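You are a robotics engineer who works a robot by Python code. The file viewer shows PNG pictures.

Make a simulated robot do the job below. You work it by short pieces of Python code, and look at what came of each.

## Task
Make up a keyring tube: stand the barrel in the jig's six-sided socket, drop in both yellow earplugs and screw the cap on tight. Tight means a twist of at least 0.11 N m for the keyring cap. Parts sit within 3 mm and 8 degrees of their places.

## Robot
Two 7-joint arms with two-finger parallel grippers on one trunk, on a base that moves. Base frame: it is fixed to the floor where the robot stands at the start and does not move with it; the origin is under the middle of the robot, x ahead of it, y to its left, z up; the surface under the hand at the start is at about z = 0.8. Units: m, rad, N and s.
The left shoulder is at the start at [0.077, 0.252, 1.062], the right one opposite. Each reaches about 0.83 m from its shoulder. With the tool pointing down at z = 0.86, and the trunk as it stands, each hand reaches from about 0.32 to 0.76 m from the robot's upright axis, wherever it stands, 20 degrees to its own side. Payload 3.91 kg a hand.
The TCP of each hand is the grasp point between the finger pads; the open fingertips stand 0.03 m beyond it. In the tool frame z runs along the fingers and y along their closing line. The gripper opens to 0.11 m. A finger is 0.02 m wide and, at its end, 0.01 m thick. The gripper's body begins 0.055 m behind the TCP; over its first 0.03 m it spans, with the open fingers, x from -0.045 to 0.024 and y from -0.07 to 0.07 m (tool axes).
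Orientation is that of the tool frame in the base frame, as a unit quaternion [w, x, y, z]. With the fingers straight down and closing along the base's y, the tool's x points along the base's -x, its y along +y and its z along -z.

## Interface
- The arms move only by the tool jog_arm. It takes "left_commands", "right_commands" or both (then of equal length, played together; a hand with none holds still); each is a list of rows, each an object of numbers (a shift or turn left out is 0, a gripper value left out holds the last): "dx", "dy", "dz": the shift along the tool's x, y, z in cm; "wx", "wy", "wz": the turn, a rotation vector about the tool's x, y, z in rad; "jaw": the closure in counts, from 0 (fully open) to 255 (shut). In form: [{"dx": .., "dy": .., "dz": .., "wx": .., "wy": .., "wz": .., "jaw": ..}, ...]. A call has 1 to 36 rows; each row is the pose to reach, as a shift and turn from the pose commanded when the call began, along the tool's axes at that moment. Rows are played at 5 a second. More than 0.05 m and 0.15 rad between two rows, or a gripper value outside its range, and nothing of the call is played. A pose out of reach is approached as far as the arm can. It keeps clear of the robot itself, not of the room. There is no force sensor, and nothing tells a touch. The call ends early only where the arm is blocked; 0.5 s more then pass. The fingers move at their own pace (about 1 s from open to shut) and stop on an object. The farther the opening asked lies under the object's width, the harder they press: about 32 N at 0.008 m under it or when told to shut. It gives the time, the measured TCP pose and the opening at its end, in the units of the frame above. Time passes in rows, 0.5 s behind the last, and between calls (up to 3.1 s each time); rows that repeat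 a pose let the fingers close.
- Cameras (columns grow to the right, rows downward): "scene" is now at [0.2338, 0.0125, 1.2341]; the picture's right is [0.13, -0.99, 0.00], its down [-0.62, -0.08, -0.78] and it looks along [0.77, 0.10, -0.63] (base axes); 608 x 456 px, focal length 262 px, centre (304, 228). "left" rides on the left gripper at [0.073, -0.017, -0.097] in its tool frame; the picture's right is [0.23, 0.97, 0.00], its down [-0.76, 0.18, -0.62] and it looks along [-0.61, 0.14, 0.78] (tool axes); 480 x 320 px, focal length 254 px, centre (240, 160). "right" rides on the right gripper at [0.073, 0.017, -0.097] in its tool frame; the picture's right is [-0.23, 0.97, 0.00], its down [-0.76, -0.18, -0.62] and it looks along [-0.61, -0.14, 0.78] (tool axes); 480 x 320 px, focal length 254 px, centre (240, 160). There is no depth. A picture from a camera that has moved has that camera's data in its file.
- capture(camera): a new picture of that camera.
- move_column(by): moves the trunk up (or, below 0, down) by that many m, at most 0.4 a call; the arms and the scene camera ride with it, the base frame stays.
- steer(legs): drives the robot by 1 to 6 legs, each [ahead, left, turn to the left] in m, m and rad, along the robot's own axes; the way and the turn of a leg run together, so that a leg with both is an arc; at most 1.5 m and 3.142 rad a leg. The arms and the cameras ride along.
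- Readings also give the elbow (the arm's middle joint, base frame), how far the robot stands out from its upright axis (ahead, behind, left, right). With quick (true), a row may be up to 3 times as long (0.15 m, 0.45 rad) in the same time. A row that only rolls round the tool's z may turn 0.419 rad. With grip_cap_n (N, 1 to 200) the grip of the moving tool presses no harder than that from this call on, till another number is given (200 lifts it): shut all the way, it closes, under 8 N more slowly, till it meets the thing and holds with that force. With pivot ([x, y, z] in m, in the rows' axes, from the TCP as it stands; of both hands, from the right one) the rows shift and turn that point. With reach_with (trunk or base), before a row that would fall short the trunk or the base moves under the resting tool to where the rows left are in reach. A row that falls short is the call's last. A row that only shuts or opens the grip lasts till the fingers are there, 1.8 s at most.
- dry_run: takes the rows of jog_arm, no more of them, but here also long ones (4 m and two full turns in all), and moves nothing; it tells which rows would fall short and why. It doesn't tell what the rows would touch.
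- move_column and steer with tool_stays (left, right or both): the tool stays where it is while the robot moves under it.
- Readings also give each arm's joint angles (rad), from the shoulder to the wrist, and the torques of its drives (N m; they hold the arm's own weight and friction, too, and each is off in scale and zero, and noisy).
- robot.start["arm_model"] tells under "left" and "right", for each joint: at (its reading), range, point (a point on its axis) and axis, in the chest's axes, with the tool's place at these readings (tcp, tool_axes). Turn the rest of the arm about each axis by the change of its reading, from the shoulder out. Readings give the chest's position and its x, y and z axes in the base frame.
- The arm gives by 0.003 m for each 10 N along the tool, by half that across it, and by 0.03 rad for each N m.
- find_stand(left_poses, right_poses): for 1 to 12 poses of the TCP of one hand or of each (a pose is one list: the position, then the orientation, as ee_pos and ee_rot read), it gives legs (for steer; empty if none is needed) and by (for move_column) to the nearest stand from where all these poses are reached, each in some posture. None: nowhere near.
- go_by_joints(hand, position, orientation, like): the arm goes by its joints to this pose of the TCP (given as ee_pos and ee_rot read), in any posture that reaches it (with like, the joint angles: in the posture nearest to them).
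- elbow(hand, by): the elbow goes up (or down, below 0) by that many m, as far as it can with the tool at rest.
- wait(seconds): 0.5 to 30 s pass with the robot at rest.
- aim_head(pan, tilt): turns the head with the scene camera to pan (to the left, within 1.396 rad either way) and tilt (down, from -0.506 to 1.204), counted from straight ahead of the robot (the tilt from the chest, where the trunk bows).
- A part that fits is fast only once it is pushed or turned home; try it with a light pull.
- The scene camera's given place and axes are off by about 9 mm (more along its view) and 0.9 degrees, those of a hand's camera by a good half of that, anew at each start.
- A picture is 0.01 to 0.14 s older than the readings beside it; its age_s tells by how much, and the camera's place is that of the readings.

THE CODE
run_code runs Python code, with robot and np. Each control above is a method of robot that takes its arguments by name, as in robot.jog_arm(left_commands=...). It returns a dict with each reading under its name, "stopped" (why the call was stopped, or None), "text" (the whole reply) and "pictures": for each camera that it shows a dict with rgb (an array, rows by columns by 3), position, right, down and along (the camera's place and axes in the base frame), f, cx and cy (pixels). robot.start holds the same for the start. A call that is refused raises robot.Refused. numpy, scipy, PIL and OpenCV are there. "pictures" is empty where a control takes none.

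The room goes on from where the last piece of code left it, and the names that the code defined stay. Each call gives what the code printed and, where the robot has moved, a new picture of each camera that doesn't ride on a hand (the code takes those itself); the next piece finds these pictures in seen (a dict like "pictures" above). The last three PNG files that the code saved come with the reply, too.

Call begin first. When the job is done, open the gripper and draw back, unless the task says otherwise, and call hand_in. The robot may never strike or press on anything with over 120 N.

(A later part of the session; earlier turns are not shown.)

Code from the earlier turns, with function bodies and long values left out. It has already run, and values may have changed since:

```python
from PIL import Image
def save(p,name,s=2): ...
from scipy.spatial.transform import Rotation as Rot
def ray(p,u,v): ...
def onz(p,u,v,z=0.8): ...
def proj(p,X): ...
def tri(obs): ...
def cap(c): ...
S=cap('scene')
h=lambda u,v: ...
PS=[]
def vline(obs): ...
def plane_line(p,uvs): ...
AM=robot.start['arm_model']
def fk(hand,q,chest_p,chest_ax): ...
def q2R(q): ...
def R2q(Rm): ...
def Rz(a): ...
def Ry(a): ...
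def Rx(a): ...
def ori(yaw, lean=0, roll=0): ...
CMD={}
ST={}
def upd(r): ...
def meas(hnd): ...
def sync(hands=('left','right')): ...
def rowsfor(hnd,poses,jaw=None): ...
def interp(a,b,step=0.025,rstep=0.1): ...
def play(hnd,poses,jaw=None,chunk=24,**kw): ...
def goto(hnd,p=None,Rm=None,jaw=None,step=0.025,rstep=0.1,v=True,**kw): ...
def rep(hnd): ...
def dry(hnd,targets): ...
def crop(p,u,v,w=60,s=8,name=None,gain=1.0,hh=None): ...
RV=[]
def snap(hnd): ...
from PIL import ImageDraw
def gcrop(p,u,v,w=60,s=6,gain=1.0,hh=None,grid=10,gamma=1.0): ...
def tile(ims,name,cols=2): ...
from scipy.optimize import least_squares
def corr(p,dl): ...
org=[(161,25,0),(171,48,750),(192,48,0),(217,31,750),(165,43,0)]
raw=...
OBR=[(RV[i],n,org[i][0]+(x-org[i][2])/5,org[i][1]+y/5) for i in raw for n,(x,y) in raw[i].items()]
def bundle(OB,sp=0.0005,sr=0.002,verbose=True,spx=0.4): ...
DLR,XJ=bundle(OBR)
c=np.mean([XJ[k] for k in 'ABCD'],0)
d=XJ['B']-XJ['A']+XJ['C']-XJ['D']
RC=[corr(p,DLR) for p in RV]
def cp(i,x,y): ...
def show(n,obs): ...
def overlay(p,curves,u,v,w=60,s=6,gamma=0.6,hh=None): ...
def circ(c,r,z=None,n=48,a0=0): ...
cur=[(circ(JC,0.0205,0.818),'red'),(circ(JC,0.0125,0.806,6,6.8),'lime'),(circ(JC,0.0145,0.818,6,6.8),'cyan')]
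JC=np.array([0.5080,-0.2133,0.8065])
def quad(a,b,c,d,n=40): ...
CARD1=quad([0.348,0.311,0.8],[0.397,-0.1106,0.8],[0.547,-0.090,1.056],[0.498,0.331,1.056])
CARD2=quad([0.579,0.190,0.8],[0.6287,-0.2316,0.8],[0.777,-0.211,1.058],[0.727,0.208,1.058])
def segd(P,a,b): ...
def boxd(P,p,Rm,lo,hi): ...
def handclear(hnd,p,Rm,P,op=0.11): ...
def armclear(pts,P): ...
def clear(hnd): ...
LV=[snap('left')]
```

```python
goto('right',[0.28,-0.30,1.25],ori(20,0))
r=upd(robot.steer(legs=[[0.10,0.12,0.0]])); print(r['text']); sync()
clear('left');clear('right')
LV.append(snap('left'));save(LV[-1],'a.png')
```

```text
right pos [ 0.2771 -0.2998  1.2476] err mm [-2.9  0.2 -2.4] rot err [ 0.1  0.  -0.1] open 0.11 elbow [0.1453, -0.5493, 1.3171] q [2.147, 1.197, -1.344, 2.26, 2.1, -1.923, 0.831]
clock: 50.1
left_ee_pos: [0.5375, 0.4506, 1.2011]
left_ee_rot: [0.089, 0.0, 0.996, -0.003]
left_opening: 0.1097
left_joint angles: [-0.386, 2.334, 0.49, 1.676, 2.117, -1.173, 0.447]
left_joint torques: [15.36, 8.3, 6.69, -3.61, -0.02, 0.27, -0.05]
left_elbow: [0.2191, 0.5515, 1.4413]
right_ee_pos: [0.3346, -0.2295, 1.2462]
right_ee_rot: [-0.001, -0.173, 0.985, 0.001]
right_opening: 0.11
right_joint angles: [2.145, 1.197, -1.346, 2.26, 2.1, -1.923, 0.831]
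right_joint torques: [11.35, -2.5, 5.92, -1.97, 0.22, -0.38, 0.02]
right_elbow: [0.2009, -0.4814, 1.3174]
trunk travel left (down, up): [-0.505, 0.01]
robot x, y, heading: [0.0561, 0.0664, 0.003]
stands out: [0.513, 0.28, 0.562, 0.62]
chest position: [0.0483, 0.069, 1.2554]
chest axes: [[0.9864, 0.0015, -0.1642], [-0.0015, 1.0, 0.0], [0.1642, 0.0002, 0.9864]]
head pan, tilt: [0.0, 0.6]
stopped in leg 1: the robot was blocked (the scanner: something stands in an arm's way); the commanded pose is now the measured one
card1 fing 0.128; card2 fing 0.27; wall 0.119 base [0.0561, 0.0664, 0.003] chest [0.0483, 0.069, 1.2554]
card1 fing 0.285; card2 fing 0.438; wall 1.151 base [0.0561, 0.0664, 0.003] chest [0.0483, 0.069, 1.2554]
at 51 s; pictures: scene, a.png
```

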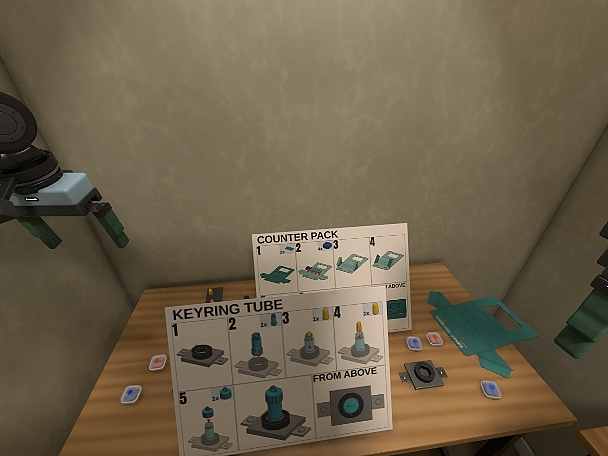

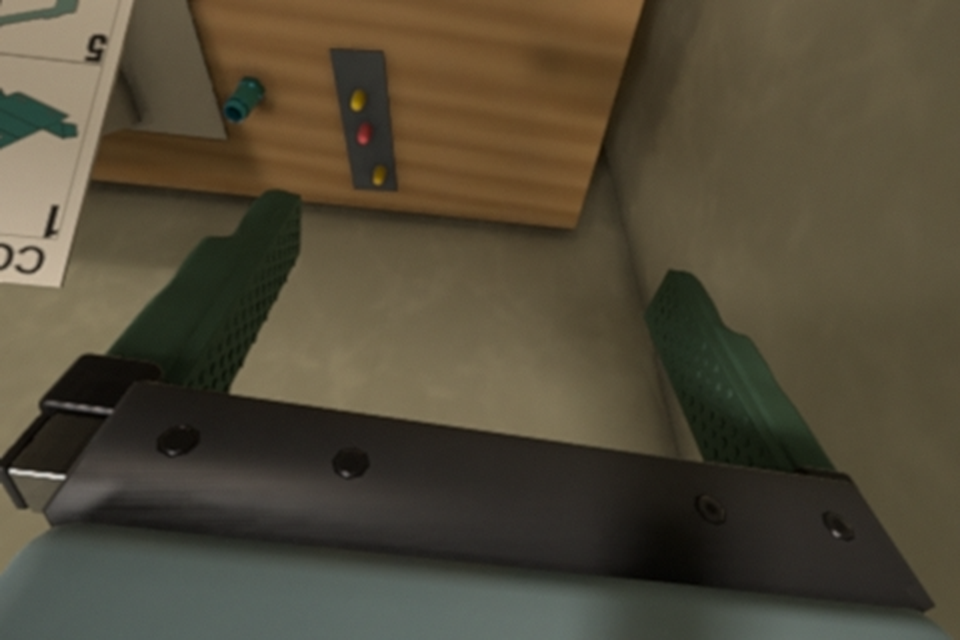

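```python
H0=PS[0]
robot.aim_head(pan=0.8,tilt=0.4);H1=cap('scene');save(H1,'a.png')
print(plane_line(LV[1],[(304,80),(338,220)]),plane_line(LV[0],[(320,107),(330,135)]))
print(vline([(H0,329,150),(S,50,95),(L1,315,215),(LV[1],338,220),(LV[0],330,135)]))
robot.aim_head(pan=0.0,tilt=0.6)
save(H0,'b.png')
```

```text
(array([0.4464, 0.4342]), array([34.62, 34.99])) (array([0.3892, 0.3644]), array([37.37, 38.04]))
[0.8469 0.717 ]
at 54 s; pictures: scene, a.png, b.png
```

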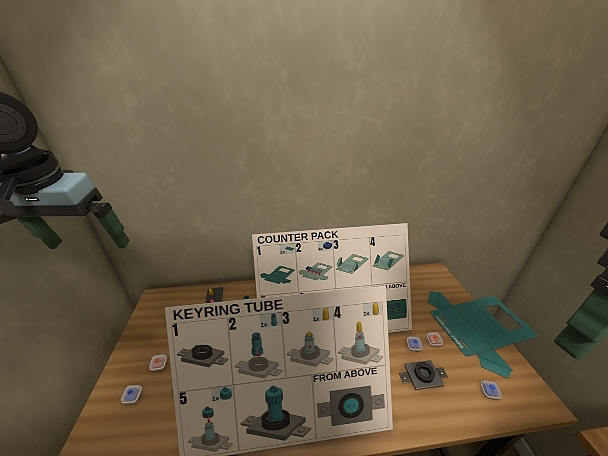

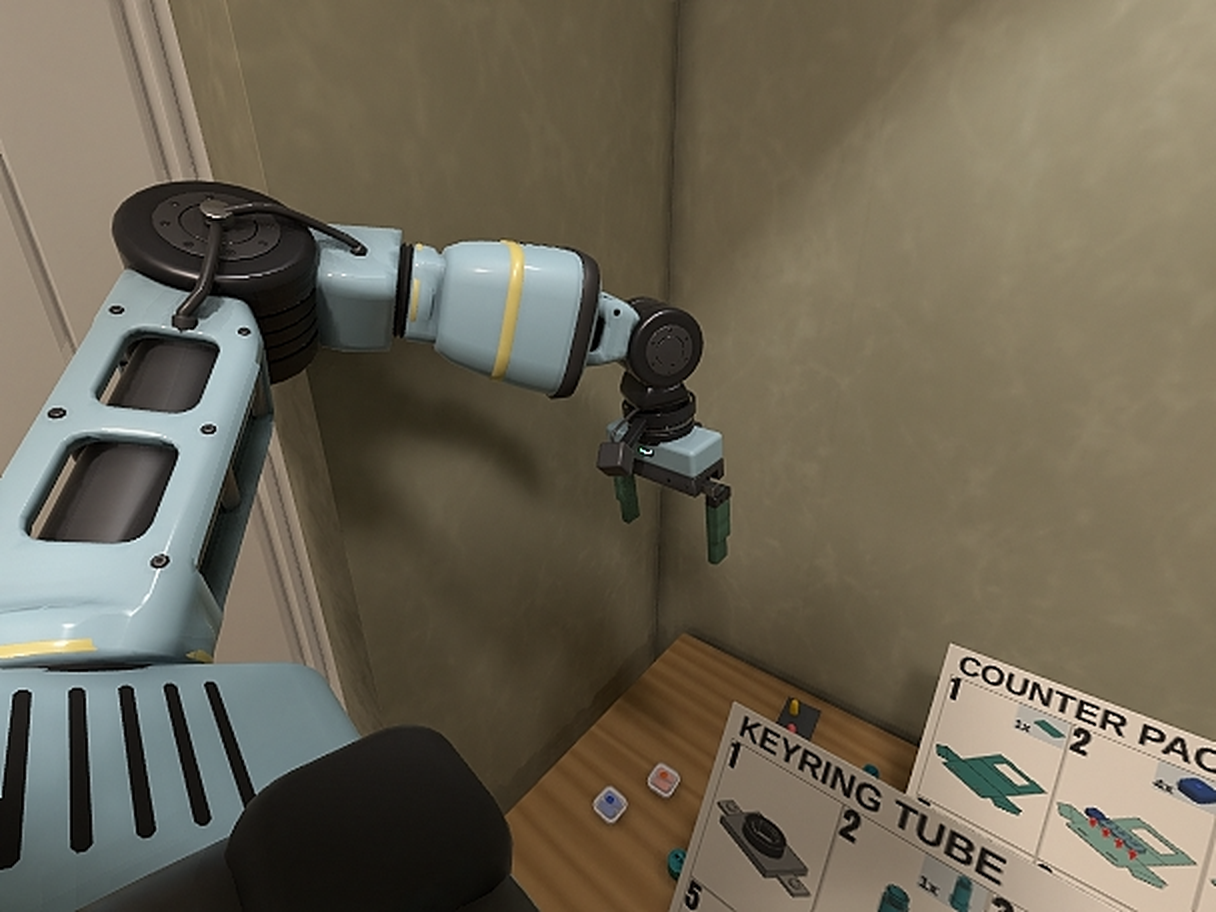

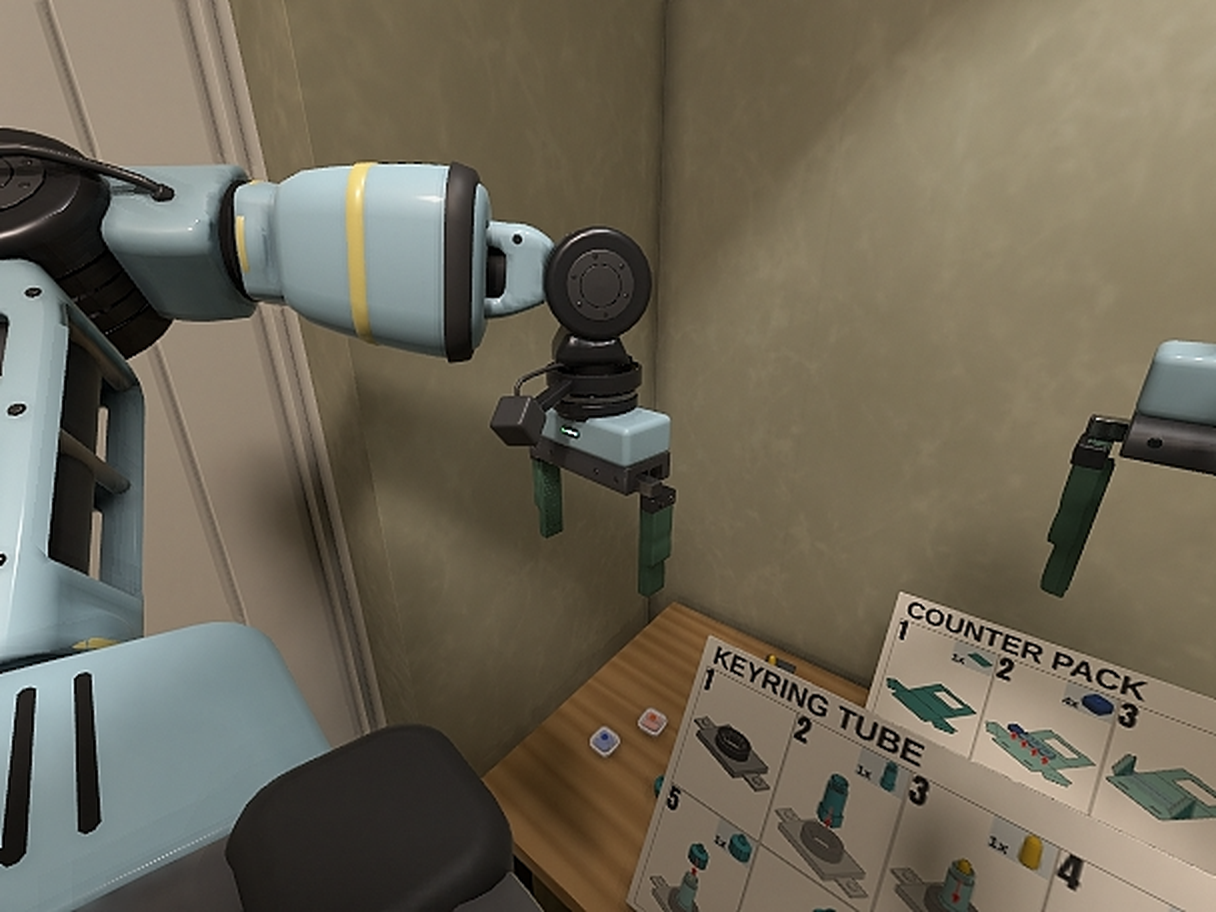

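```python
def wallclear(e): return 0.615+0.12*e[0]-e[1]-0.083
def clear(hnd):
    pts,axs,tcp,Rt=fk(hnd,ST[hnd+'_joint angles'],np.array(ST['chest position']),ST['chest axes'])
    p,Rm=meas(hnd)
    for n,P in (('card1',CARD1),('card2',CARD2)):
        d={**handclear(hnd,p,Rm,P,ST[hnd+'_opening']),**armclear(pts,P)};k=min(d,key=d.get);print(n,k,round(d[k],3),end='; ')
    print('wall',round(wallclear(pts[3]),3),'base',ST['robot x, y, heading'],'chest',ST['chest position'])
print('barrel top',tri([(LV[0],*h(315,181)),(LV[1],*h(235,111)),(L1,*h(339,329))]))
print('base',onz(LV[0],*h(325,156),0.805),onz(LV[1],*h(251,88),0.805))
for n,a,b in [('p1',(422,168),(358,100)),('red',(426,196),(364,134)),('p2',(435,230),(379,176))]: print(n,onz(LV[0],*h(*a),0.814),onz(LV[1],*h(*b),0.814))
print('c2 TL',tri([(LV[1],*h(62,287)),(S1,*h(528,391)),(L1,*h(270,400))]),'foot',onz(LV[1],*h(226,139)))
print('c1 TL',tri([(LV[0],*h(376,90)),(L1,*h(411,314))]))
def chest(bx,by,hd,z):
    t=(z-1.0723)/(1.255-1.0723);x=0.0597+t*(-0.009-0.0597);pit=32.25+t*(9.5-32.25)
    C=Rz(np.degrees(hd))@Ry(pit);return np.array([bx+x*np.cos(hd),by+x*np.sin(hd),z]),C.T
def ik(hnd,p,Rm,ch,q0,elb=None,we=0.02):
    lo,hi=np.array(AM[hnd]['range']).T
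    def f(q):
        pts,_,t,Rt=fk(hnd,q,*ch);e=[t-p,0.2*Rot.from_matrix(Rt@Rm.T).as_rotvec(),0.0005*(q-q0)]
        if elb is not None: e.append(we*(pts[3]-elb))
        return np.concatenate(e)
    s=least_squares(f,np.clip(q0,lo+0.02,hi-0.02),bounds=(lo+0.01,hi-0.01))
    return s.x,np.linalg.norm(s.fun[:6]),fk(hnd,s.x,*ch)[0]
def evalpose(hnd,p,Rm,ch,q0,elb=None,op=0.05):
    q,e,pts=ik(hnd,np.array(p),Rm,ch,np.array(q0),elb);out=[]
    for P in (CARD1,CARD2):
        d={**handclear(hnd,np.array(p),Rm,P,op),**armclear(pts,P)};k=min(d,key=d.get);out.append((k,round(d[k],3)))
    print('err %.4f'%e,out,'wall %.3f'%wallclear(pts[3]),'elbow',np.round(pts[3],2),'q',np.round(q,2));return q
q0=ST['left_joint angles']
for bx,by,z in [(0.056,0.066,1.16),(0.056,0.066,1.07),(0.12,0.066,1.2),(0.12,0.1,1.16)]:
  for yaw,lean in [(-83,25),(-60,30),(-45,35)]:
    print(bx,by,z,yaw,lean,end=' ');evalpose('left',[0.715,0.245,0.85],ori(yaw,lean),chest(bx,by,0,z),q0,np.array([0.45,0.55,1.25]))
```

```text
barrel top (array([0.7165, 0.2482, 0.8421]), [array([ 0.4, -0.3]), array([ 0.1, -0.1]), array([-0.4,  0.3])])
base [0.7109 0.2485 0.805 ] [0.7114 0.2504 0.805 ]
p1 [0.6935 0.3506 0.814 ] [0.6932 0.3527 0.814 ]
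red [0.727  0.3598 0.814 ] [0.7267 0.3602 0.814 ]
p2 [0.771  0.3768 0.814 ] [0.7712 0.3787 0.814 ]
c2 TL (array([0.7168, 0.2103, 1.0363]), [array([  2.3, -23.8]), array([-2.3,  6.2]), array([-7.2, 24.6])]) foot [0.7769 0.2169 0.8   ]
c1 TL (array([0.5019, 0.3327, 1.0557]), [array([ 0.9, -0.3]), array([-0.5,  0.2])])
0.056 0.066 1.16 -83 25 err 0.0514 [('fore', np.float64(0.022)), ('body', np.float64(0.021))] wall 0.099 elbow [0.39 0.48 1.15] q [-1.14  2.56  1.06  1.23  2.19 -0.75 -1.07]
0.056 0.066 1.16 -60 30 err 0.0301 [('fore', np.float64(0.013)), ('body', np.float64(0.005))] wall 0.099 elbow [0.39 0.48 1.15] q [-1.14  2.56  1.03  1.28  2.11 -0.57 -0.63]
0.056 0.066 1.16 -45 35 err 0.0168 [('fore', np.float64(0.002)), ('body', np.float64(0.001))] wall 0.098 elbow [0.39 0.48 1.15] q [-1.14  2.56  1.01  1.34  1.87 -0.43 -0.18]
0.056 0.066 1.07 -83 25 err 0.0069 [('elbow', np.float64(0.029)), ('body', np.float64(0.021))] wall 0.106 elbow [0.43 0.48 1.04] q [-1.06  2.56  1.55  1.18  1.89 -1.2  -0.92]
0.056 0.066 1.07 -60 30 err 0.0001 [('fore', np.float64(0.021)), ('body', np.float64(0.005))] wall 0.101 elbow [0.42 0.48 1.12] q [-0.75  2.56  1.    1.36  2.17 -0.74 -0.56]
0.056 0.066 1.07 -45 35 err 0.0001 [('fore', np.float64(0.008)), ('body', np.float64(0.001))] wall 0.098 elbow [0.41 0.48 1.14] q [-0.65  2.56  0.83  1.51  2.02 -0.47 -0.12]
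0.12 0.066 1.2 -83 25 err 0.0475 [('fore', np.float64(0.048)), ('body', np.float64(0.021))] wall 0.101 elbow [0.44 0.48 1.22] q [-1.14  2.56  0.82  1.4   2.31 -0.56 -1.09]
0.12 0.066 1.2 -60 30 err 0.0300 [('fore', np.float64(0.035)), ('body', np.float64(0.005))] wall 0.100 elbow [0.44 0.48 1.21] q [-1.14  2.56  0.78  1.46  2.17 -0.36 -0.6 ]
0.12 0.066 1.2 -45 35 err 0.0212 [('fore', np.float64(0.021)), ('body', np.float64(0.001))] wall 0.100 elbow [0.44 0.48 1.21] q [-1.14  2.56  0.76  1.53  1.66 -0.22  0.13]
0.12 0.1 1.16 -83 25 err 0.0246 [('fore', np.float64(0.057)), ('body', np.float64(0.021))] wall 0.073 elbow [0.46 0.51 1.16] q [-1.14  2.56  1.08  1.4   2.07 -0.75 -0.88]
0.12 0.1 1.16 -60 30 err 0.0048 [('fore', np.float64(0.045)), ('body', np.float64(0.005))] wall 0.073 elbow [0.46 0.51 1.15] q [-1.14  2.56  1.05  1.46  1.87 -0.57 -0.34]
0.12 0.1 1.16 -45 35 err 0.0001 [('fore', np.float64(0.03)), ('body', np.float64(0.001))] wall 0.071 elbow [0.46 0.52 1.16] q [-1.1   2.56  0.96  1.57  1.46 -0.42  0.31]
at 54 s; pictures: none, as the robot has not moved
```

```python
print(robot.find_stand(left_poses=[[0.713,0.249,0.85]+R2q(ori(-83,25))]))
ch=chest(0.1,0.08,0,1.16)
for seed in ([1.8,0.6,1.6,1.2,-1.3,-1.0,-1.0],[1.8,0.6,1.6,1.2,1.8,1.0,1.0],[1.8,0.6,-1.6,1.2,1.3,-1.0,1.0],[1.8,0.6,-1.6,1.2,-1.3,1.0,1.0]):
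    evalpose('left',[0.713,0.249,0.85],ori(-83,25),ch,seed,np.array([0.45,0.55,1.25]))
```

```text
{'stopped': None, 'text': 'legs: [[0.075, 0.0, 0.0]]\nby: -0.2', 'legs': [[0.075, 0.0, 0.0]], 'by': -0.2, 'pictures': {}}
err 0.0001 [('elbow', np.float64(0.018)), ('body', np.float64(0.025))] wall 0.347 elbow [0.46 0.24 1.2 ] q [ 2.16 -0.33  2.56  1.13 -1.81 -1.1  -2.15]
err 0.0001 [('elbow', np.float64(0.018)), ('body', np.float64(0.025))] wall 0.347 elbow [0.46 0.24 1.2 ] q [ 2.16 -0.33  2.56  1.13  1.33  1.1   1.  ]
err 0.0001 [('elbow', np.float64(0.036)), ('body', np.float64(0.025))] wall 0.135 elbow [0.46 0.45 1.16] q [ 2.03  0.44 -2.23  1.13  2.41 -0.83 -1.16]
err 0.0001 [('elbow', np.float64(0.036)), ('body', np.float64(0.025))] wall 0.139 elbow [0.46 0.45 1.17] q [ 2.05  0.43 -2.27  1.13 -0.69  0.81  1.96]
at 54 s; pictures: scene
```

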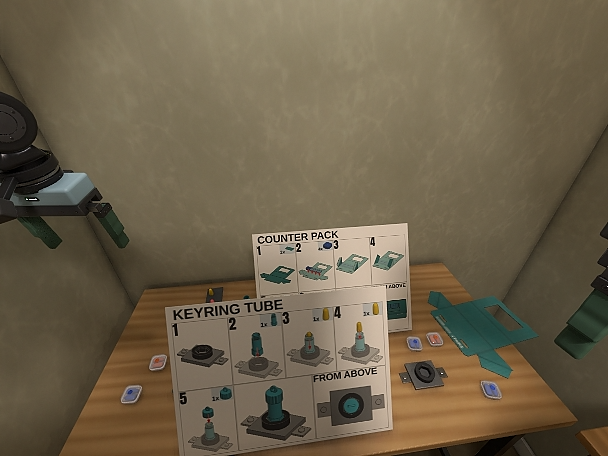

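```python
def drive(x,y,hd=0.0,**kw):
    bx,by,bh=ST['robot x, y, heading'];d=Rz(-np.degrees(bh))@np.array([x-bx,y-by,0])
    r=upd(robot.steer(legs=[[float(d[0]),float(d[1]),float(hd-bh)]],**kw))
    upd(robot.wait(seconds=0.5));sync();print('base',ST['robot x, y, heading'],r['stopped'],ST['stands out']);return r
drive(-0.08,-0.10)
goto('left',[0.30,0.16,1.2],ori(0,10));clear('left')
ch=(np.array(ST['chest position']),ST['chest axes'])
q1=evalpose('left',[0.30,0.16,1.2],ori(0,10),ch,[2.0,0.9,-1.6,1.9,1.9,-1.6,0.5],np.array([0.1,0.42,1.33]))
qa=np.array(ST['left_joint angles'])
for t in np.linspace(0,1,9):
    pts,_,tcp,_=fk('left',qa+(q1-qa)*t,*ch);print(round(t,2),pts[3],pts[5],tcp)
```

```text
base [-0.0791, -0.0991, -0.006] None [0.513, 0.28, 0.562, 0.621]
left pos [0.3011 0.1602 1.2006] err mm [1.1 0.2 0.6] rot err [-0.1  0.  -0.1] open 0.1097 elbow [0.0625, 0.3761, 1.4652] q [-0.267, 2.349, 0.637, 2.147, 2.054, -1.152, 0.942]
card1 fing 0.223; card2 fing 0.412; wall 0.162 base [-0.0792, -0.0993, -0.006] chest [-0.0845, -0.0989, 1.2546]
err 0.0000 [('fing', np.float64(0.227)), ('fing', np.float64(0.413))] wall 0.123 elbow [0.11 0.42 1.34] q [ 2.19  1.03 -1.65  2.15  1.78 -1.63  1.12]
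0.0 [0.0626 0.377  1.4647] [0.2684 0.1605 1.3868] [0.3008 0.1603 1.1995]
0.12 [-0.0095  0.4189  1.4463] [0.2443 0.2472 1.409 ] [0.2895 0.2483 1.2244]
0.25 [-0.0595  0.4519  1.4007] [0.217  0.3147 1.4049] [0.2685 0.3036 1.2223]
0.38 [-0.0777  0.4743  1.3422] [0.2035 0.3531 1.3816] [0.2568 0.3213 1.2019]
0.5 [-0.0625  0.4851  1.2881] [0.2108 0.3583 1.3551] [0.2604 0.3052 1.1795]
0.62 [-0.0211  0.4844  1.2541] [0.233  0.3322 1.341 ] [0.2734 0.2661 1.1675]
0.75 [0.033  0.4729 1.2504] [0.2564 0.2823 1.3456] [0.2865 0.2191 1.1689]
0.88 [0.0831 0.4518 1.2793] [0.269  0.2205 1.3643] [0.2949 0.1796 1.1805]
1.0 [0.1141 0.4231 1.3354] [0.267  0.16   1.3872] [0.3  0.16 1.2 ]
at 58 s; pictures: scene
```

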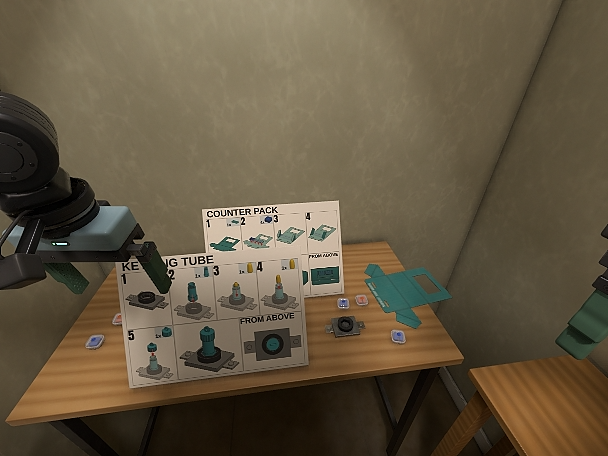

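```python
r=upd(robot.go_by_joints(hand='left',position=[0.30,0.16,1.2],orientation=R2q(ori(0,10)),like=[float(x) for x in q1]))
print(r['stopped']);upd(robot.wait(seconds=0.5));sync();rep('left');clear('left')
qn=ST['left_joint angles']
for bx,by,z in [(0.1,0.08,1.16),(0.12,0.12,1.16),(0.13,0.12,1.22),(0.13,0.15,1.2)]:
  for yaw,lean in [(-83,25),(-83,35),(-70,30)]:
    print(bx,by,z,yaw,lean,end=' ');evalpose('left',[0.713,0.249,0.85],ori(yaw,lean),chest(bx,by,0,z),[2.03,0.44,-2.0,1.13,2.2,-0.83,-1.16],np.array([0.45,0.6,1.2]))
```

```text
None
left pos [0.3007 0.1598 1.2008] err mm [0. 0. 0.] rot err [0. 0. 0.] open 0.1097 elbow [0.1175, 0.4224, 1.3285] q [2.107, 1.035, -1.56, 2.147, 1.758, -1.665, 1.124]
card1 fing 0.224; card2 fing 0.412; wall 0.123 base [-0.0792, -0.0993, -0.006] chest [-0.0862, -0.0985, 1.2565]
0.1 0.08 1.16 -83 25 err 0.0001 [('elbow', np.float64(0.034)), ('body', np.float64(0.025))] wall 0.122 elbow [0.45 0.46 1.14] q [ 1.95  0.49 -2.03  1.13  2.2  -0.9  -1.07]
0.1 0.08 1.16 -83 35 err 0.0001 [('elbow', np.float64(0.044)), ('body', np.float64(0.037))] wall 0.110 elbow [0.45 0.48 1.14] q [ 1.94  0.52 -2.09  1.12  2.48 -0.82 -1.3 ]
0.1 0.08 1.16 -70 30 err 0.0001 [('fore', np.float64(0.039)), ('body', np.float64(0.015))] wall 0.101 elbow [0.44 0.48 1.15] q [ 1.97  0.55 -2.09  1.26  2.19 -0.7  -0.84]
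0.12 0.12 1.16 -83 25 err 0.0001 [('fore', np.float64(0.059)), ('body', np.float64(0.025))] wall 0.093 elbow [0.48 0.5  1.15] q [ 1.97  0.46 -2.05  1.25  2.14 -0.83 -0.93]
0.12 0.12 1.16 -83 35 err 0.0001 [('fore', np.float64(0.069)), ('body', np.float64(0.037))] wall 0.079 elbow [0.47 0.51 1.15] q [ 1.97  0.5  -2.11  1.25  2.42 -0.72 -1.17]
0.12 0.12 1.16 -70 30 err 0.0000 [('fore', np.float64(0.058)), ('body', np.float64(0.015))] wall 0.074 elbow [0.47 0.51 1.15] q [ 2.    0.52 -2.1   1.37  2.09 -0.63 -0.66]
0.13 0.12 1.22 -83 25 err 0.0001 [('elbow', np.float64(0.047)), ('body', np.float64(0.025))] wall 0.112 elbow [0.46 0.48 1.15] q [ 1.65  0.4  -1.93  1.05  2.06 -0.85 -1.02]
0.13 0.12 1.22 -83 35 err 0.0001 [('elbow', np.float64(0.058)), ('body', np.float64(0.037))] wall 0.099 elbow [0.46 0.49 1.15] q [ 1.64  0.44 -1.98  1.04  2.35 -0.76 -1.26]
0.13 0.12 1.22 -70 30 err 0.0001 [('fore', np.float64(0.05)), ('body', np.float64(0.015))] wall 0.090 elbow [0.46 0.5  1.16] q [ 1.67  0.47 -1.98  1.18  2.03 -0.65 -0.76]
0.13 0.15 1.2 -83 25 err 0.0001 [('fore', np.float64(0.061)), ('body', np.float64(0.025))] wall 0.093 elbow [0.48 0.5  1.15] q [ 1.76  0.37 -1.98  1.13  2.07 -0.82 -0.92]
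0.13 0.15 1.2 -83 35 err 0.0001 [('fore', np.float64(0.072)), ('body', np.float64(0.037))] wall 0.078 elbow [0.47 0.51 1.15] q [ 1.76  0.41 -2.04  1.13  2.36 -0.7  -1.17]
0.13 0.15 1.2 -70 30 err 0.0001 [('fore', np.float64(0.061)), ('body', np.float64(0.015))] wall 0.072 elbow [0.47 0.52 1.16] q [ 1.78  0.43 -2.03  1.26  2.01 -0.62 -0.64]
at 65 s; pictures: scene
```

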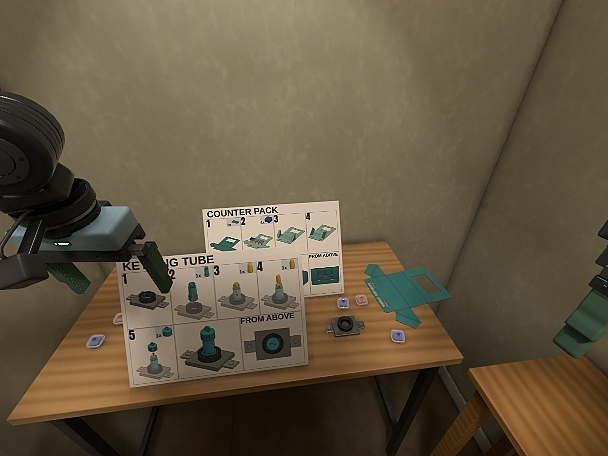

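```python
goto('left',[0.45,0.13,1.2],ori(-30,10));clear('left')
print(ST['stands out'])
drive(0.13,0.12)
clear('left');clear('right');rep('left')
LV.append(snap('left'));save(LV[-1],'a.png')
```

```text
left pos [0.4484 0.1306 1.1991] err mm [-1.6  0.6 -0.9] rot err [-0.1  0.4 -0. ] open 0.1097 elbow [0.1938, 0.3481, 1.3247] q [1.997, 0.716, -1.569, 1.518, 1.717, -1.595, 0.297]
card1 fing 0.116; card2 fing 0.256; wall 0.207 base [-0.0792, -0.0993, -0.006] chest [-0.0864, -0.0984, 1.2568]
[0.57, 0.28, 0.516, 0.62]
base [0.1258, 0.1216, 0.004] None [0.57, 0.28, 0.516, 0.62]
card1 fing 0.155; card2 fing 0.167; wall 0.011 base [0.1258, 0.1216, 0.004] chest [0.1173, 0.1183, 1.256]
card1 fing 0.221; card2 fing 0.371; wall 0.997 base [0.1258, 0.1216, 0.004] chest [0.1173, 0.1183, 1.256]
left pos [0.6507 0.353  1.1993] err mm [0. 0. 0.] rot err [0. 0. 0.] open 0.1097 elbow [0.3959, 0.5677, 1.3258] q [1.997, 0.719, -1.571, 1.524, 1.714, -1.592, 0.3]
at 71 s; pictures: scene, a.png
```

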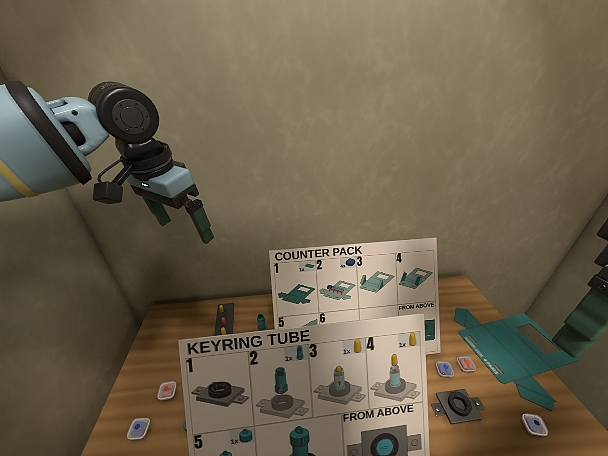

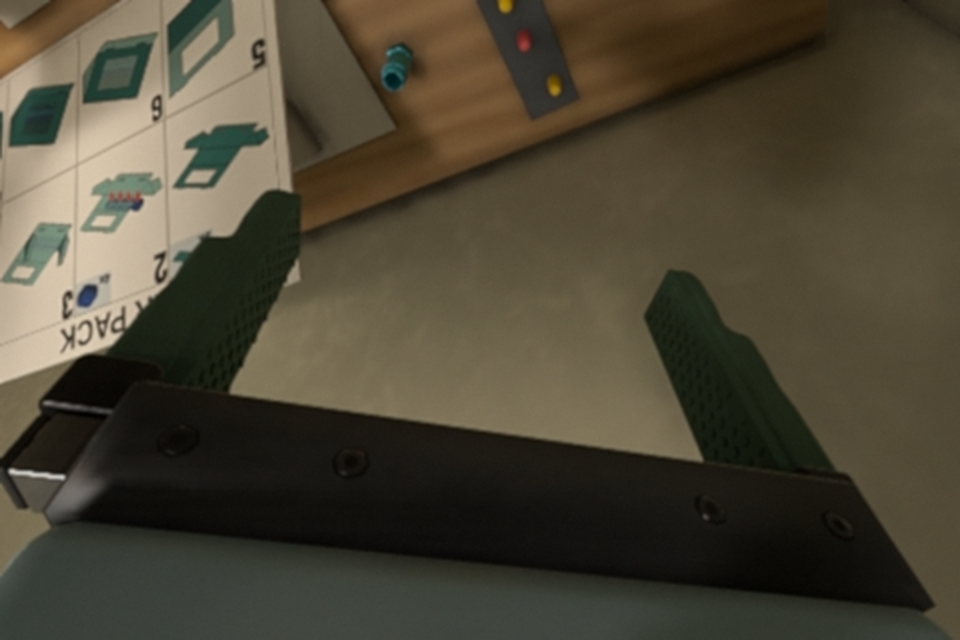

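```python
r=upd(robot.elbow(hand='left',by=0.05));print(r['stopped']);sync(['left']);rep('left');clear('left')
goto('left',[0.70,0.33,1.18],ori(-50,10));clear('left')
r=upd(robot.move_column(by=-0.06));print(r['stopped']);upd(robot.wait(seconds=0.5));sync();rep('left');clear('left');clear('right')
```

```text
None
left pos [0.6493 0.3546 1.2004] err mm [0. 0. 0.] rot err [0. 0. 0.] open 0.1097 elbow [0.3814, 0.5657, 1.3683] q [2.215, 0.695, -1.888, 1.527, 1.888, -1.424, 0.262]
card1 fing 0.155; card2 fing 0.169; wall 0.014 base [0.1258, 0.1216, 0.004] chest [0.118, 0.1196, 1.2553]
left pos [0.7008 0.33   1.1796] err mm [ 0.8  0.  -0.4] rot err [0.1 0.1 0.3] open 0.1097 elbow [0.421, 0.5214, 1.3471] q [2.077, 0.543, -1.815, 1.234, 1.902, -1.443, -0.215]
card1 fing 0.166; card2 fing 0.132; wall 0.062 base [0.1258, 0.1216, 0.004] chest [0.118, 0.1197, 1.2554]
None
left pos [0.7016 0.3297 1.1201] err mm [0. 0. 0.] rot err [0. 0. 0.] open 0.1097 elbow [0.4646, 0.5275, 1.1714] q [1.827, 0.571, -1.016, 1.44, 1.412, -1.871, -0.07]
card1 elbow 0.142; card2 fing 0.099; wall 0.056 base [0.1258, 0.1215, 0.004] chest [0.1554, 0.12, 1.1952]
card1 fing 0.184; card2 fing 0.343; wall 1.003 base [0.1258, 0.1215, 0.004] chest [0.1554, 0.12, 1.1952]
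at 76 s; pictures: scene
```

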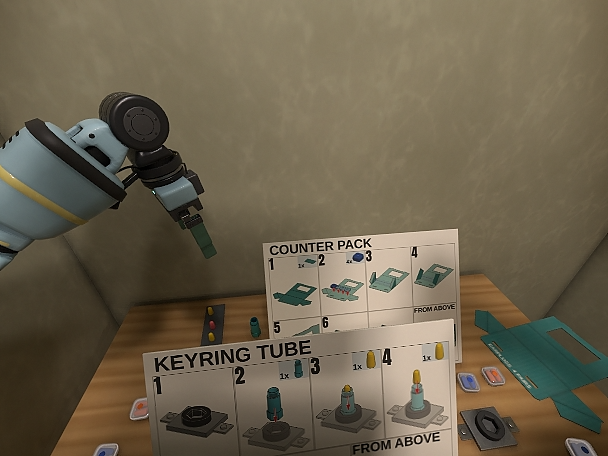

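```python
def minclear(hnd):
    pts,axs,tcp,Rt=fk(hnd,ST[hnd+'_joint angles'],np.array(ST['chest position']),ST['chest axes'])
    a=min(min(armclear(pts,P).values()) for P in (CARD1,CARD2))
    return a,(wallclear(pts[3]) if hnd=='left' else 1)
def sgoto(hnd,p=None,Rm=None,seg=2,lim=0.03,step=0.025,rstep=0.1,jaw=None,**kw):
    p=CMD[hnd][0] if p is None else p; Rm=CMD[hnd][1] if Rm is None else Rm
    ps=interp(CMD[hnd],(p,Rm),step,rstep)
    hc=min(min(handclear(hnd,a,b,P,ST[hnd+'_opening']).values()) for a,b in ps for P in (CARD1,CARD2))
    if hc<0.01: raise Exception('hand too near a card %.3f'%hc)
    for i in range(0,len(ps),seg):
        r=play(hnd,ps[i:i+seg],jaw,**kw)
        a,w=minclear(hnd)
        if r['stopped'] or a<lim or w<0.015:
            rep(hnd);clear(hnd);raise Exception('halt: arm clearance %.3f wall %.3f %s'%(a,w,r['stopped']))
    rep(hnd);clear(hnd);return r
r=upd(robot.elbow(hand='left',by=0.13));print(r['stopped']);sync(['left']);rep('left');clear('left')
sgoto('left',[0.70,0.32,1.0],ori(-60,10))
LV.append(snap('left'));save(LV[-1],'a.png')
```

```text
None
left pos [0.7    0.3303 1.1173] err mm [0. 0. 0.] rot err [0. 0. 0.] open 0.1097 elbow [0.4384, 0.5446, 1.2929] q [2.351, 0.63, -1.866, 1.44, 1.925, -1.4, -0.117]
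card1 fing 0.141; card2 fing 0.099; wall 0.038 base [0.1258, 0.1216, 0.004] chest [0.155, 0.12, 1.195]
left pos [0.7013 0.3189 0.9997] err mm [ 1.3 -1.1 -0.3] rot err [ 0.2 -0.3 -0.1] open 0.1097 elbow [0.4539, 0.5464, 1.2455] q [2.166, 0.623, -1.932, 1.485, 1.82, -1.196, -0.257]
card1 body 0.118; card2 fing 0.072; wall 0.042 base [0.1258, 0.1216, 0.004] chest [0.1559, 0.1199, 1.197]
at 81 s; pictures: scene, a.png
```

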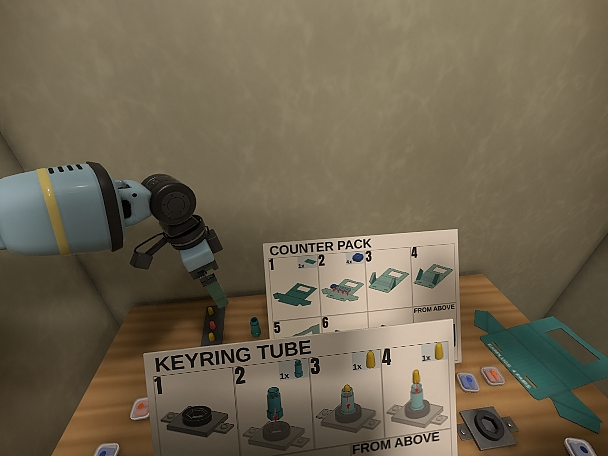

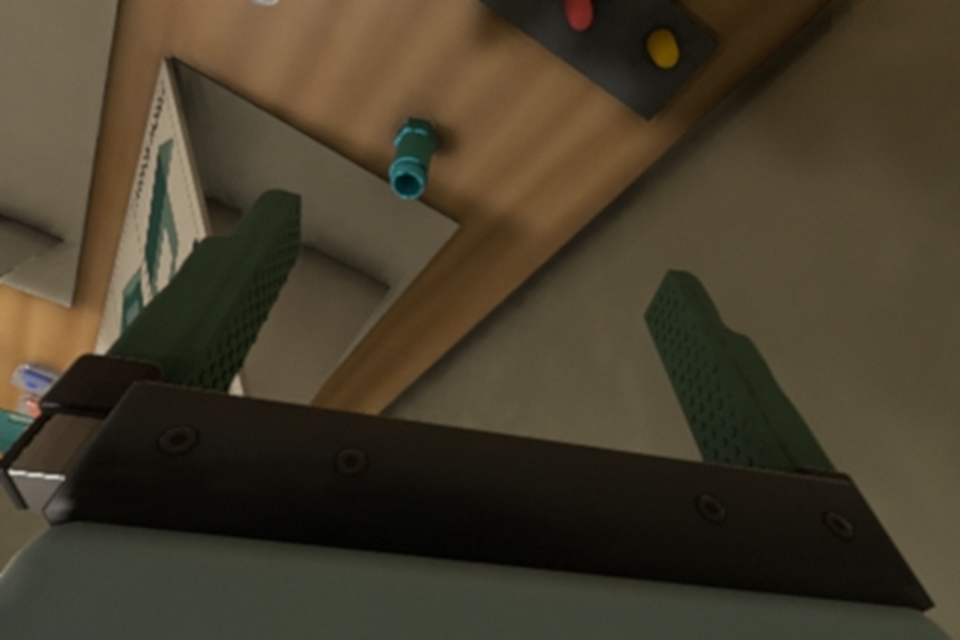

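```python
LW=[LV[-1]]
for p,o in [([0.715,0.31,0.90],ori(-90,15)),([0.73,0.37,0.90],ori(-85,0)),([0.71,0.33,0.90],ori(-45,0)),([0.70,0.335,0.92],ori(0,5))]:
    sgoto('left',p,o); LW.append(snap('left'))
def full(p,s=2,gamma=0.75):
    im=Image.fromarray((255*(p['rgb']/255.)**gamma).astype(np.uint8));return im.resize((im.width*s,im.height*s),Image.BICUBIC)
tile([full(p) for p in LW[1:]],'a.png')
```

```text
left pos [0.7171 0.3105 0.9008] err mm [2.1 0.5 0.8] rot err [ 0.  -0.1  0.2] open 0.1097 elbow [0.4684, 0.5259, 1.1698] q [1.922, 0.553, -1.866, 1.258, 1.871, -1.114, -0.958]
card1 fore 0.096; card2 body 0.079; wall 0.066 base [0.1258, 0.1215, 0.004] chest [0.156, 0.1189, 1.1941]
left pos [0.7327 0.37   0.9018] err mm [2.7 0.  1.8] rot err [ 0.  -0.5  0.3] open 0.1097 elbow [0.4756, 0.5124, 1.1859] q [1.991, 0.517, -1.981, 1.176, 1.759, -1.227, -0.864]
card1 elbow 0.107; card2 wrist 0.11; wall 0.076 base [0.1258, 0.1216, 0.004] chest [0.1564, 0.119, 1.1936]
left pos [0.7114 0.3308 0.9006] err mm [1.4 0.8 0.6] rot err [ 0.3 -0.1 -0.4] open 0.1097 elbow [0.4788, 0.5033, 1.2] q [2.025, 0.478, -2.035, 1.285, 1.766, -1.189, -0.042]
card1 fore 0.091; card2 body 0.044; wall 0.088 base [0.1258, 0.1216, 0.004] chest [0.1551, 0.1189, 1.1953]
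left pos [0.6998 0.3344 0.9206] err mm [-0.2 -0.6  0.6] rot err [ 0.2 -0.2  0. ] open 0.1097 elbow [0.4669, 0.5223, 1.2282] q [2.122, 0.541, -2.107, 1.454, 1.719, -1.101, 0.852]
card1 cam 0.079; card2 body 0.054; wall 0.065 base [0.1258, 0.1215, 0.004] chest [0.1551, 0.1201, 1.1953]
a.png 0 at (0, 0) origin None
a.png 1 at (960, 0) origin None
a.png 2 at (0, 640) origin None
a.png 3 at (960, 640) origin None
at 93 s; pictures: scene, a.png
```

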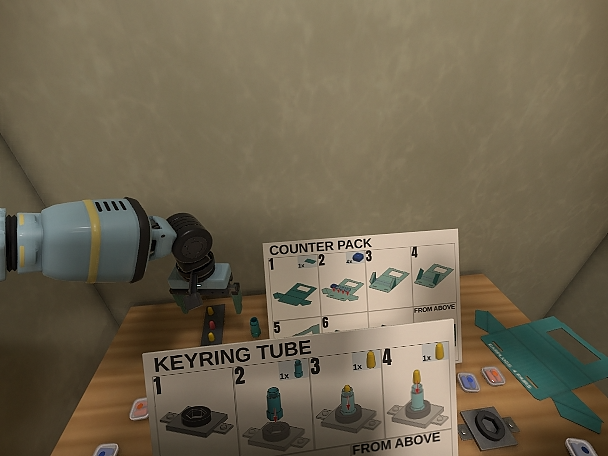

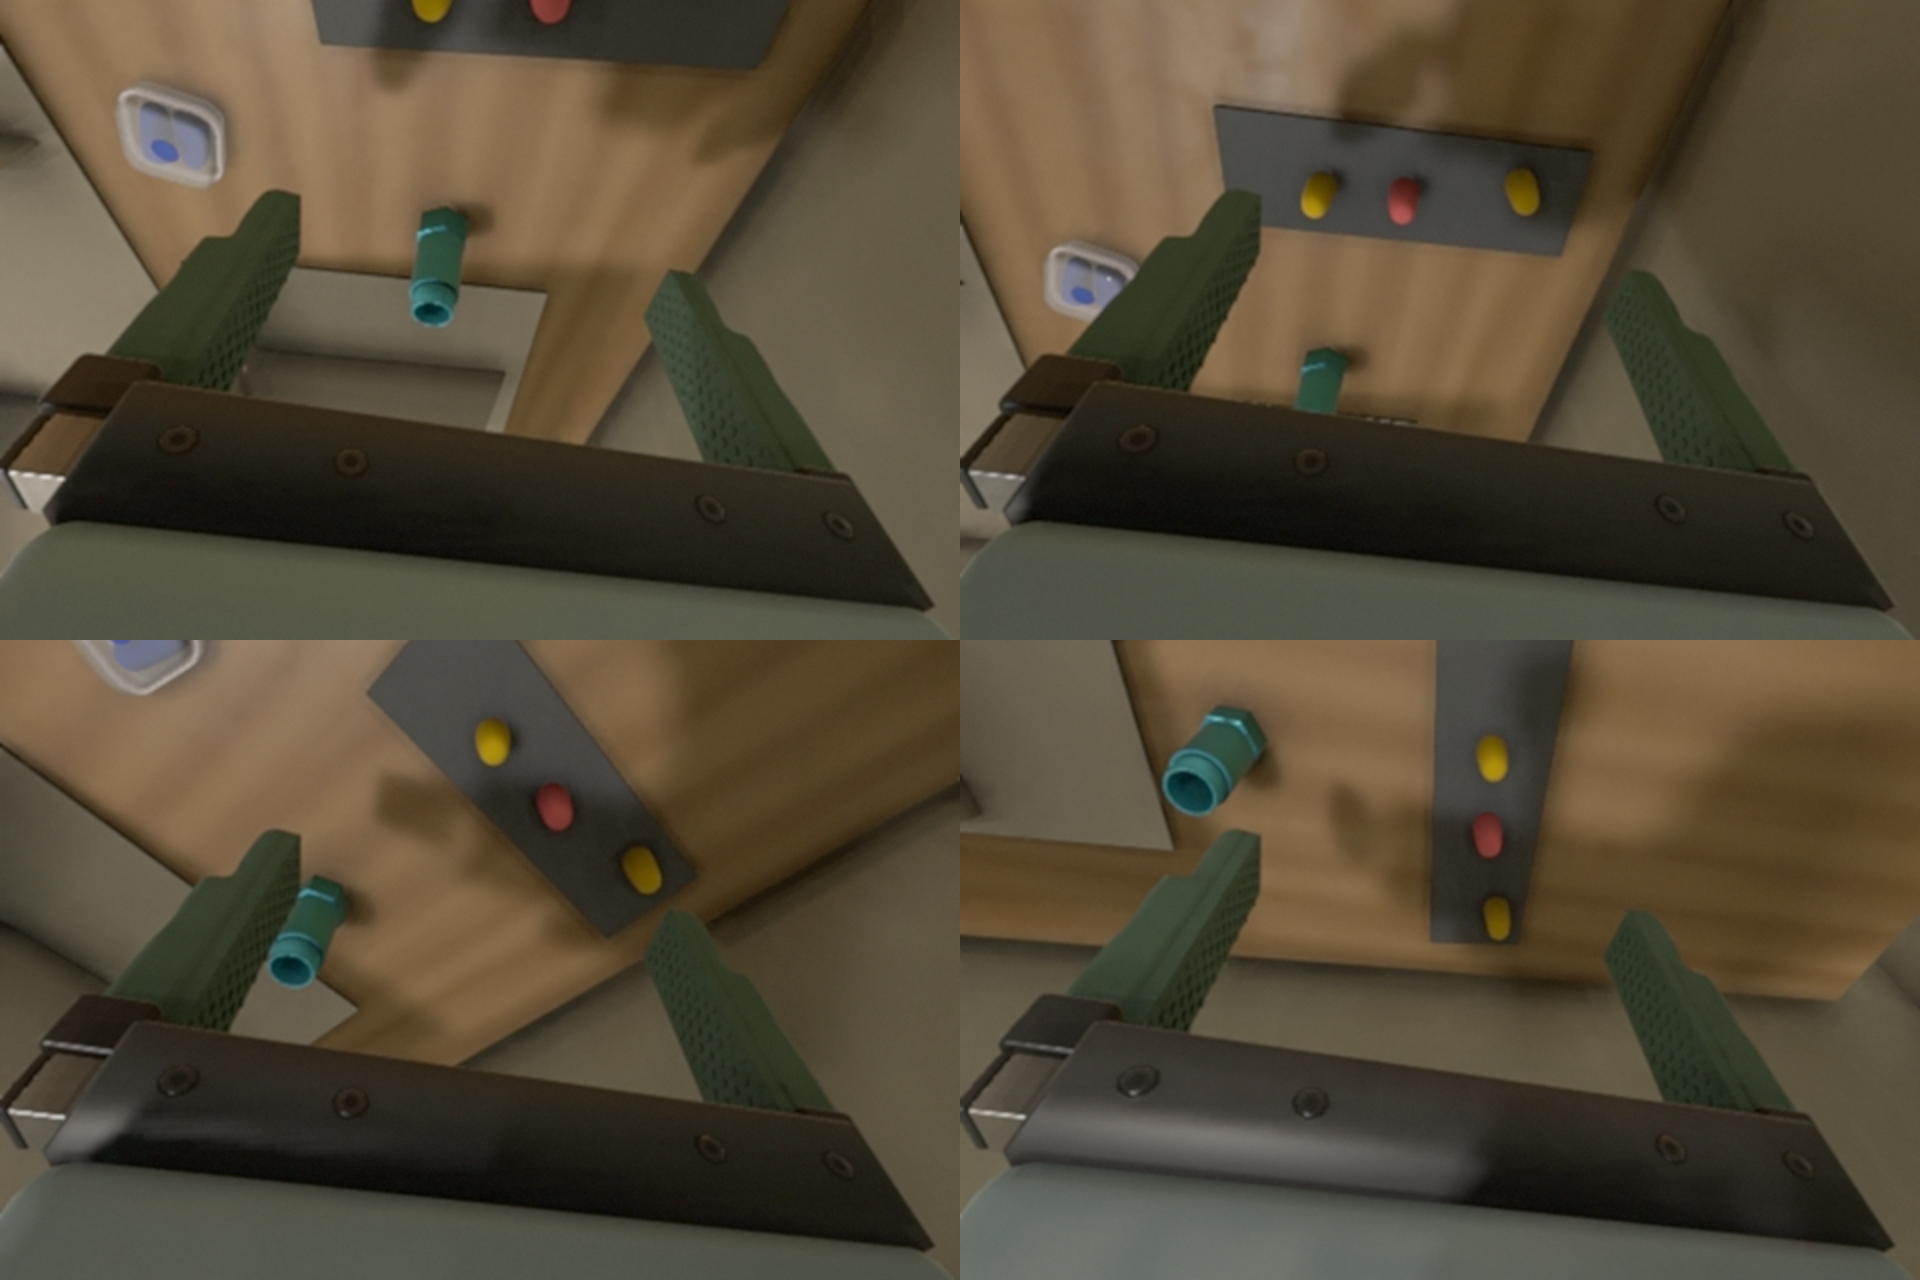

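```python
rawL={0:dict(M2=(650,119),M3=(718,42),F=(461,224),T=(407,183)),
1:dict(M1=(321,44),M2=(756,69),F=(547,293),T=(432,312),Dd=(165,151)),
2:dict(M4=(1215-960,106),M3=(1592-960,152),M2=(1561-960,256),Dd=(1082-960,296)),
3:dict(M1=(367,693-640),M2=(608,938-640),M3=(697,876-640),F=(358,1009-640),T=(292,968-640)),
4:dict(M2=(1431-960,941-640),M3=(1518-960,944-640),F=(1173-960,850-640),T=(1191-960,792-640))}
OBL=[(LW[i],n,x/2,y/2) for i in rawL for n,(x,y) in rawL[i].items() if n!='M4']
DLL,XL=bundle(OBL,spx=0.5)
LC=[corr(p,DLL) for p in LW]
B=XL['T'].copy()
def barrelcurves(B,a0=0,z0=0.8,ax=None):
    return [(circ(B,0.009,B[2]),'red'),(circ(B,0.0127,z0,6,a0),'yellow'),(circ(B,0.0127,z0+0.012,6,a0),'yellow')]
tile([overlay(p,barrelcurves(B)[:1],*proj(p,B-[0,0,0.025]),w=38,s=8) for p in LC],'a.png',3)
```

```text
dl [-0.0024 -0.0055 -0.0073  0.0006  0.0046  0.0033] sd [0.0012 0.0022 0.002  0.0039 0.0049 0.0049] rms px 0.18744629739710558
per view [[ 0.4 -0.  -0.1  0.2  1.7  0.8]
 [-0.1 -0.1 -0.1 -0.  -0.2 -0.7]
 [ 0.   0.2  0.2 -0.7  0.3  0.4]
 [-0.1 -0.2 -0.2  1.1 -0.3 -0.9]
 [-0.2  0.   0.  -0.6 -1.1  0.6]]
Dd [0.5878 0.2609 0.8009] [0.0084 0.0124 0.0147]
F [0.7698 0.2137 0.7956] [0.0013 0.0016 0.004 ]
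M1 [0.6513 0.3199 0.7978] [0.0011 0.0009 0.004 ]
M2 [0.7979 0.3491 0.7972] [0.0012 0.001  0.004 ]
M3 [0.7877 0.397  0.7971] [0.0012 0.0011 0.0041]
T [0.7067 0.2464 0.847 ] [0.0009 0.0011 0.0034]
a.png 0 at (0, 0) origin (169, 41, 8)
a.png 1 at (608, 0) origin (181, 96, 8)
a.png 2 at (1216, 0) origin (141, 162, 8)
a.png 3 at (0, 608) origin (116, 107, 8)
a.png 4 at (608, 608) origin (89, 23, 8)
at 93 s; pictures: a.png
```

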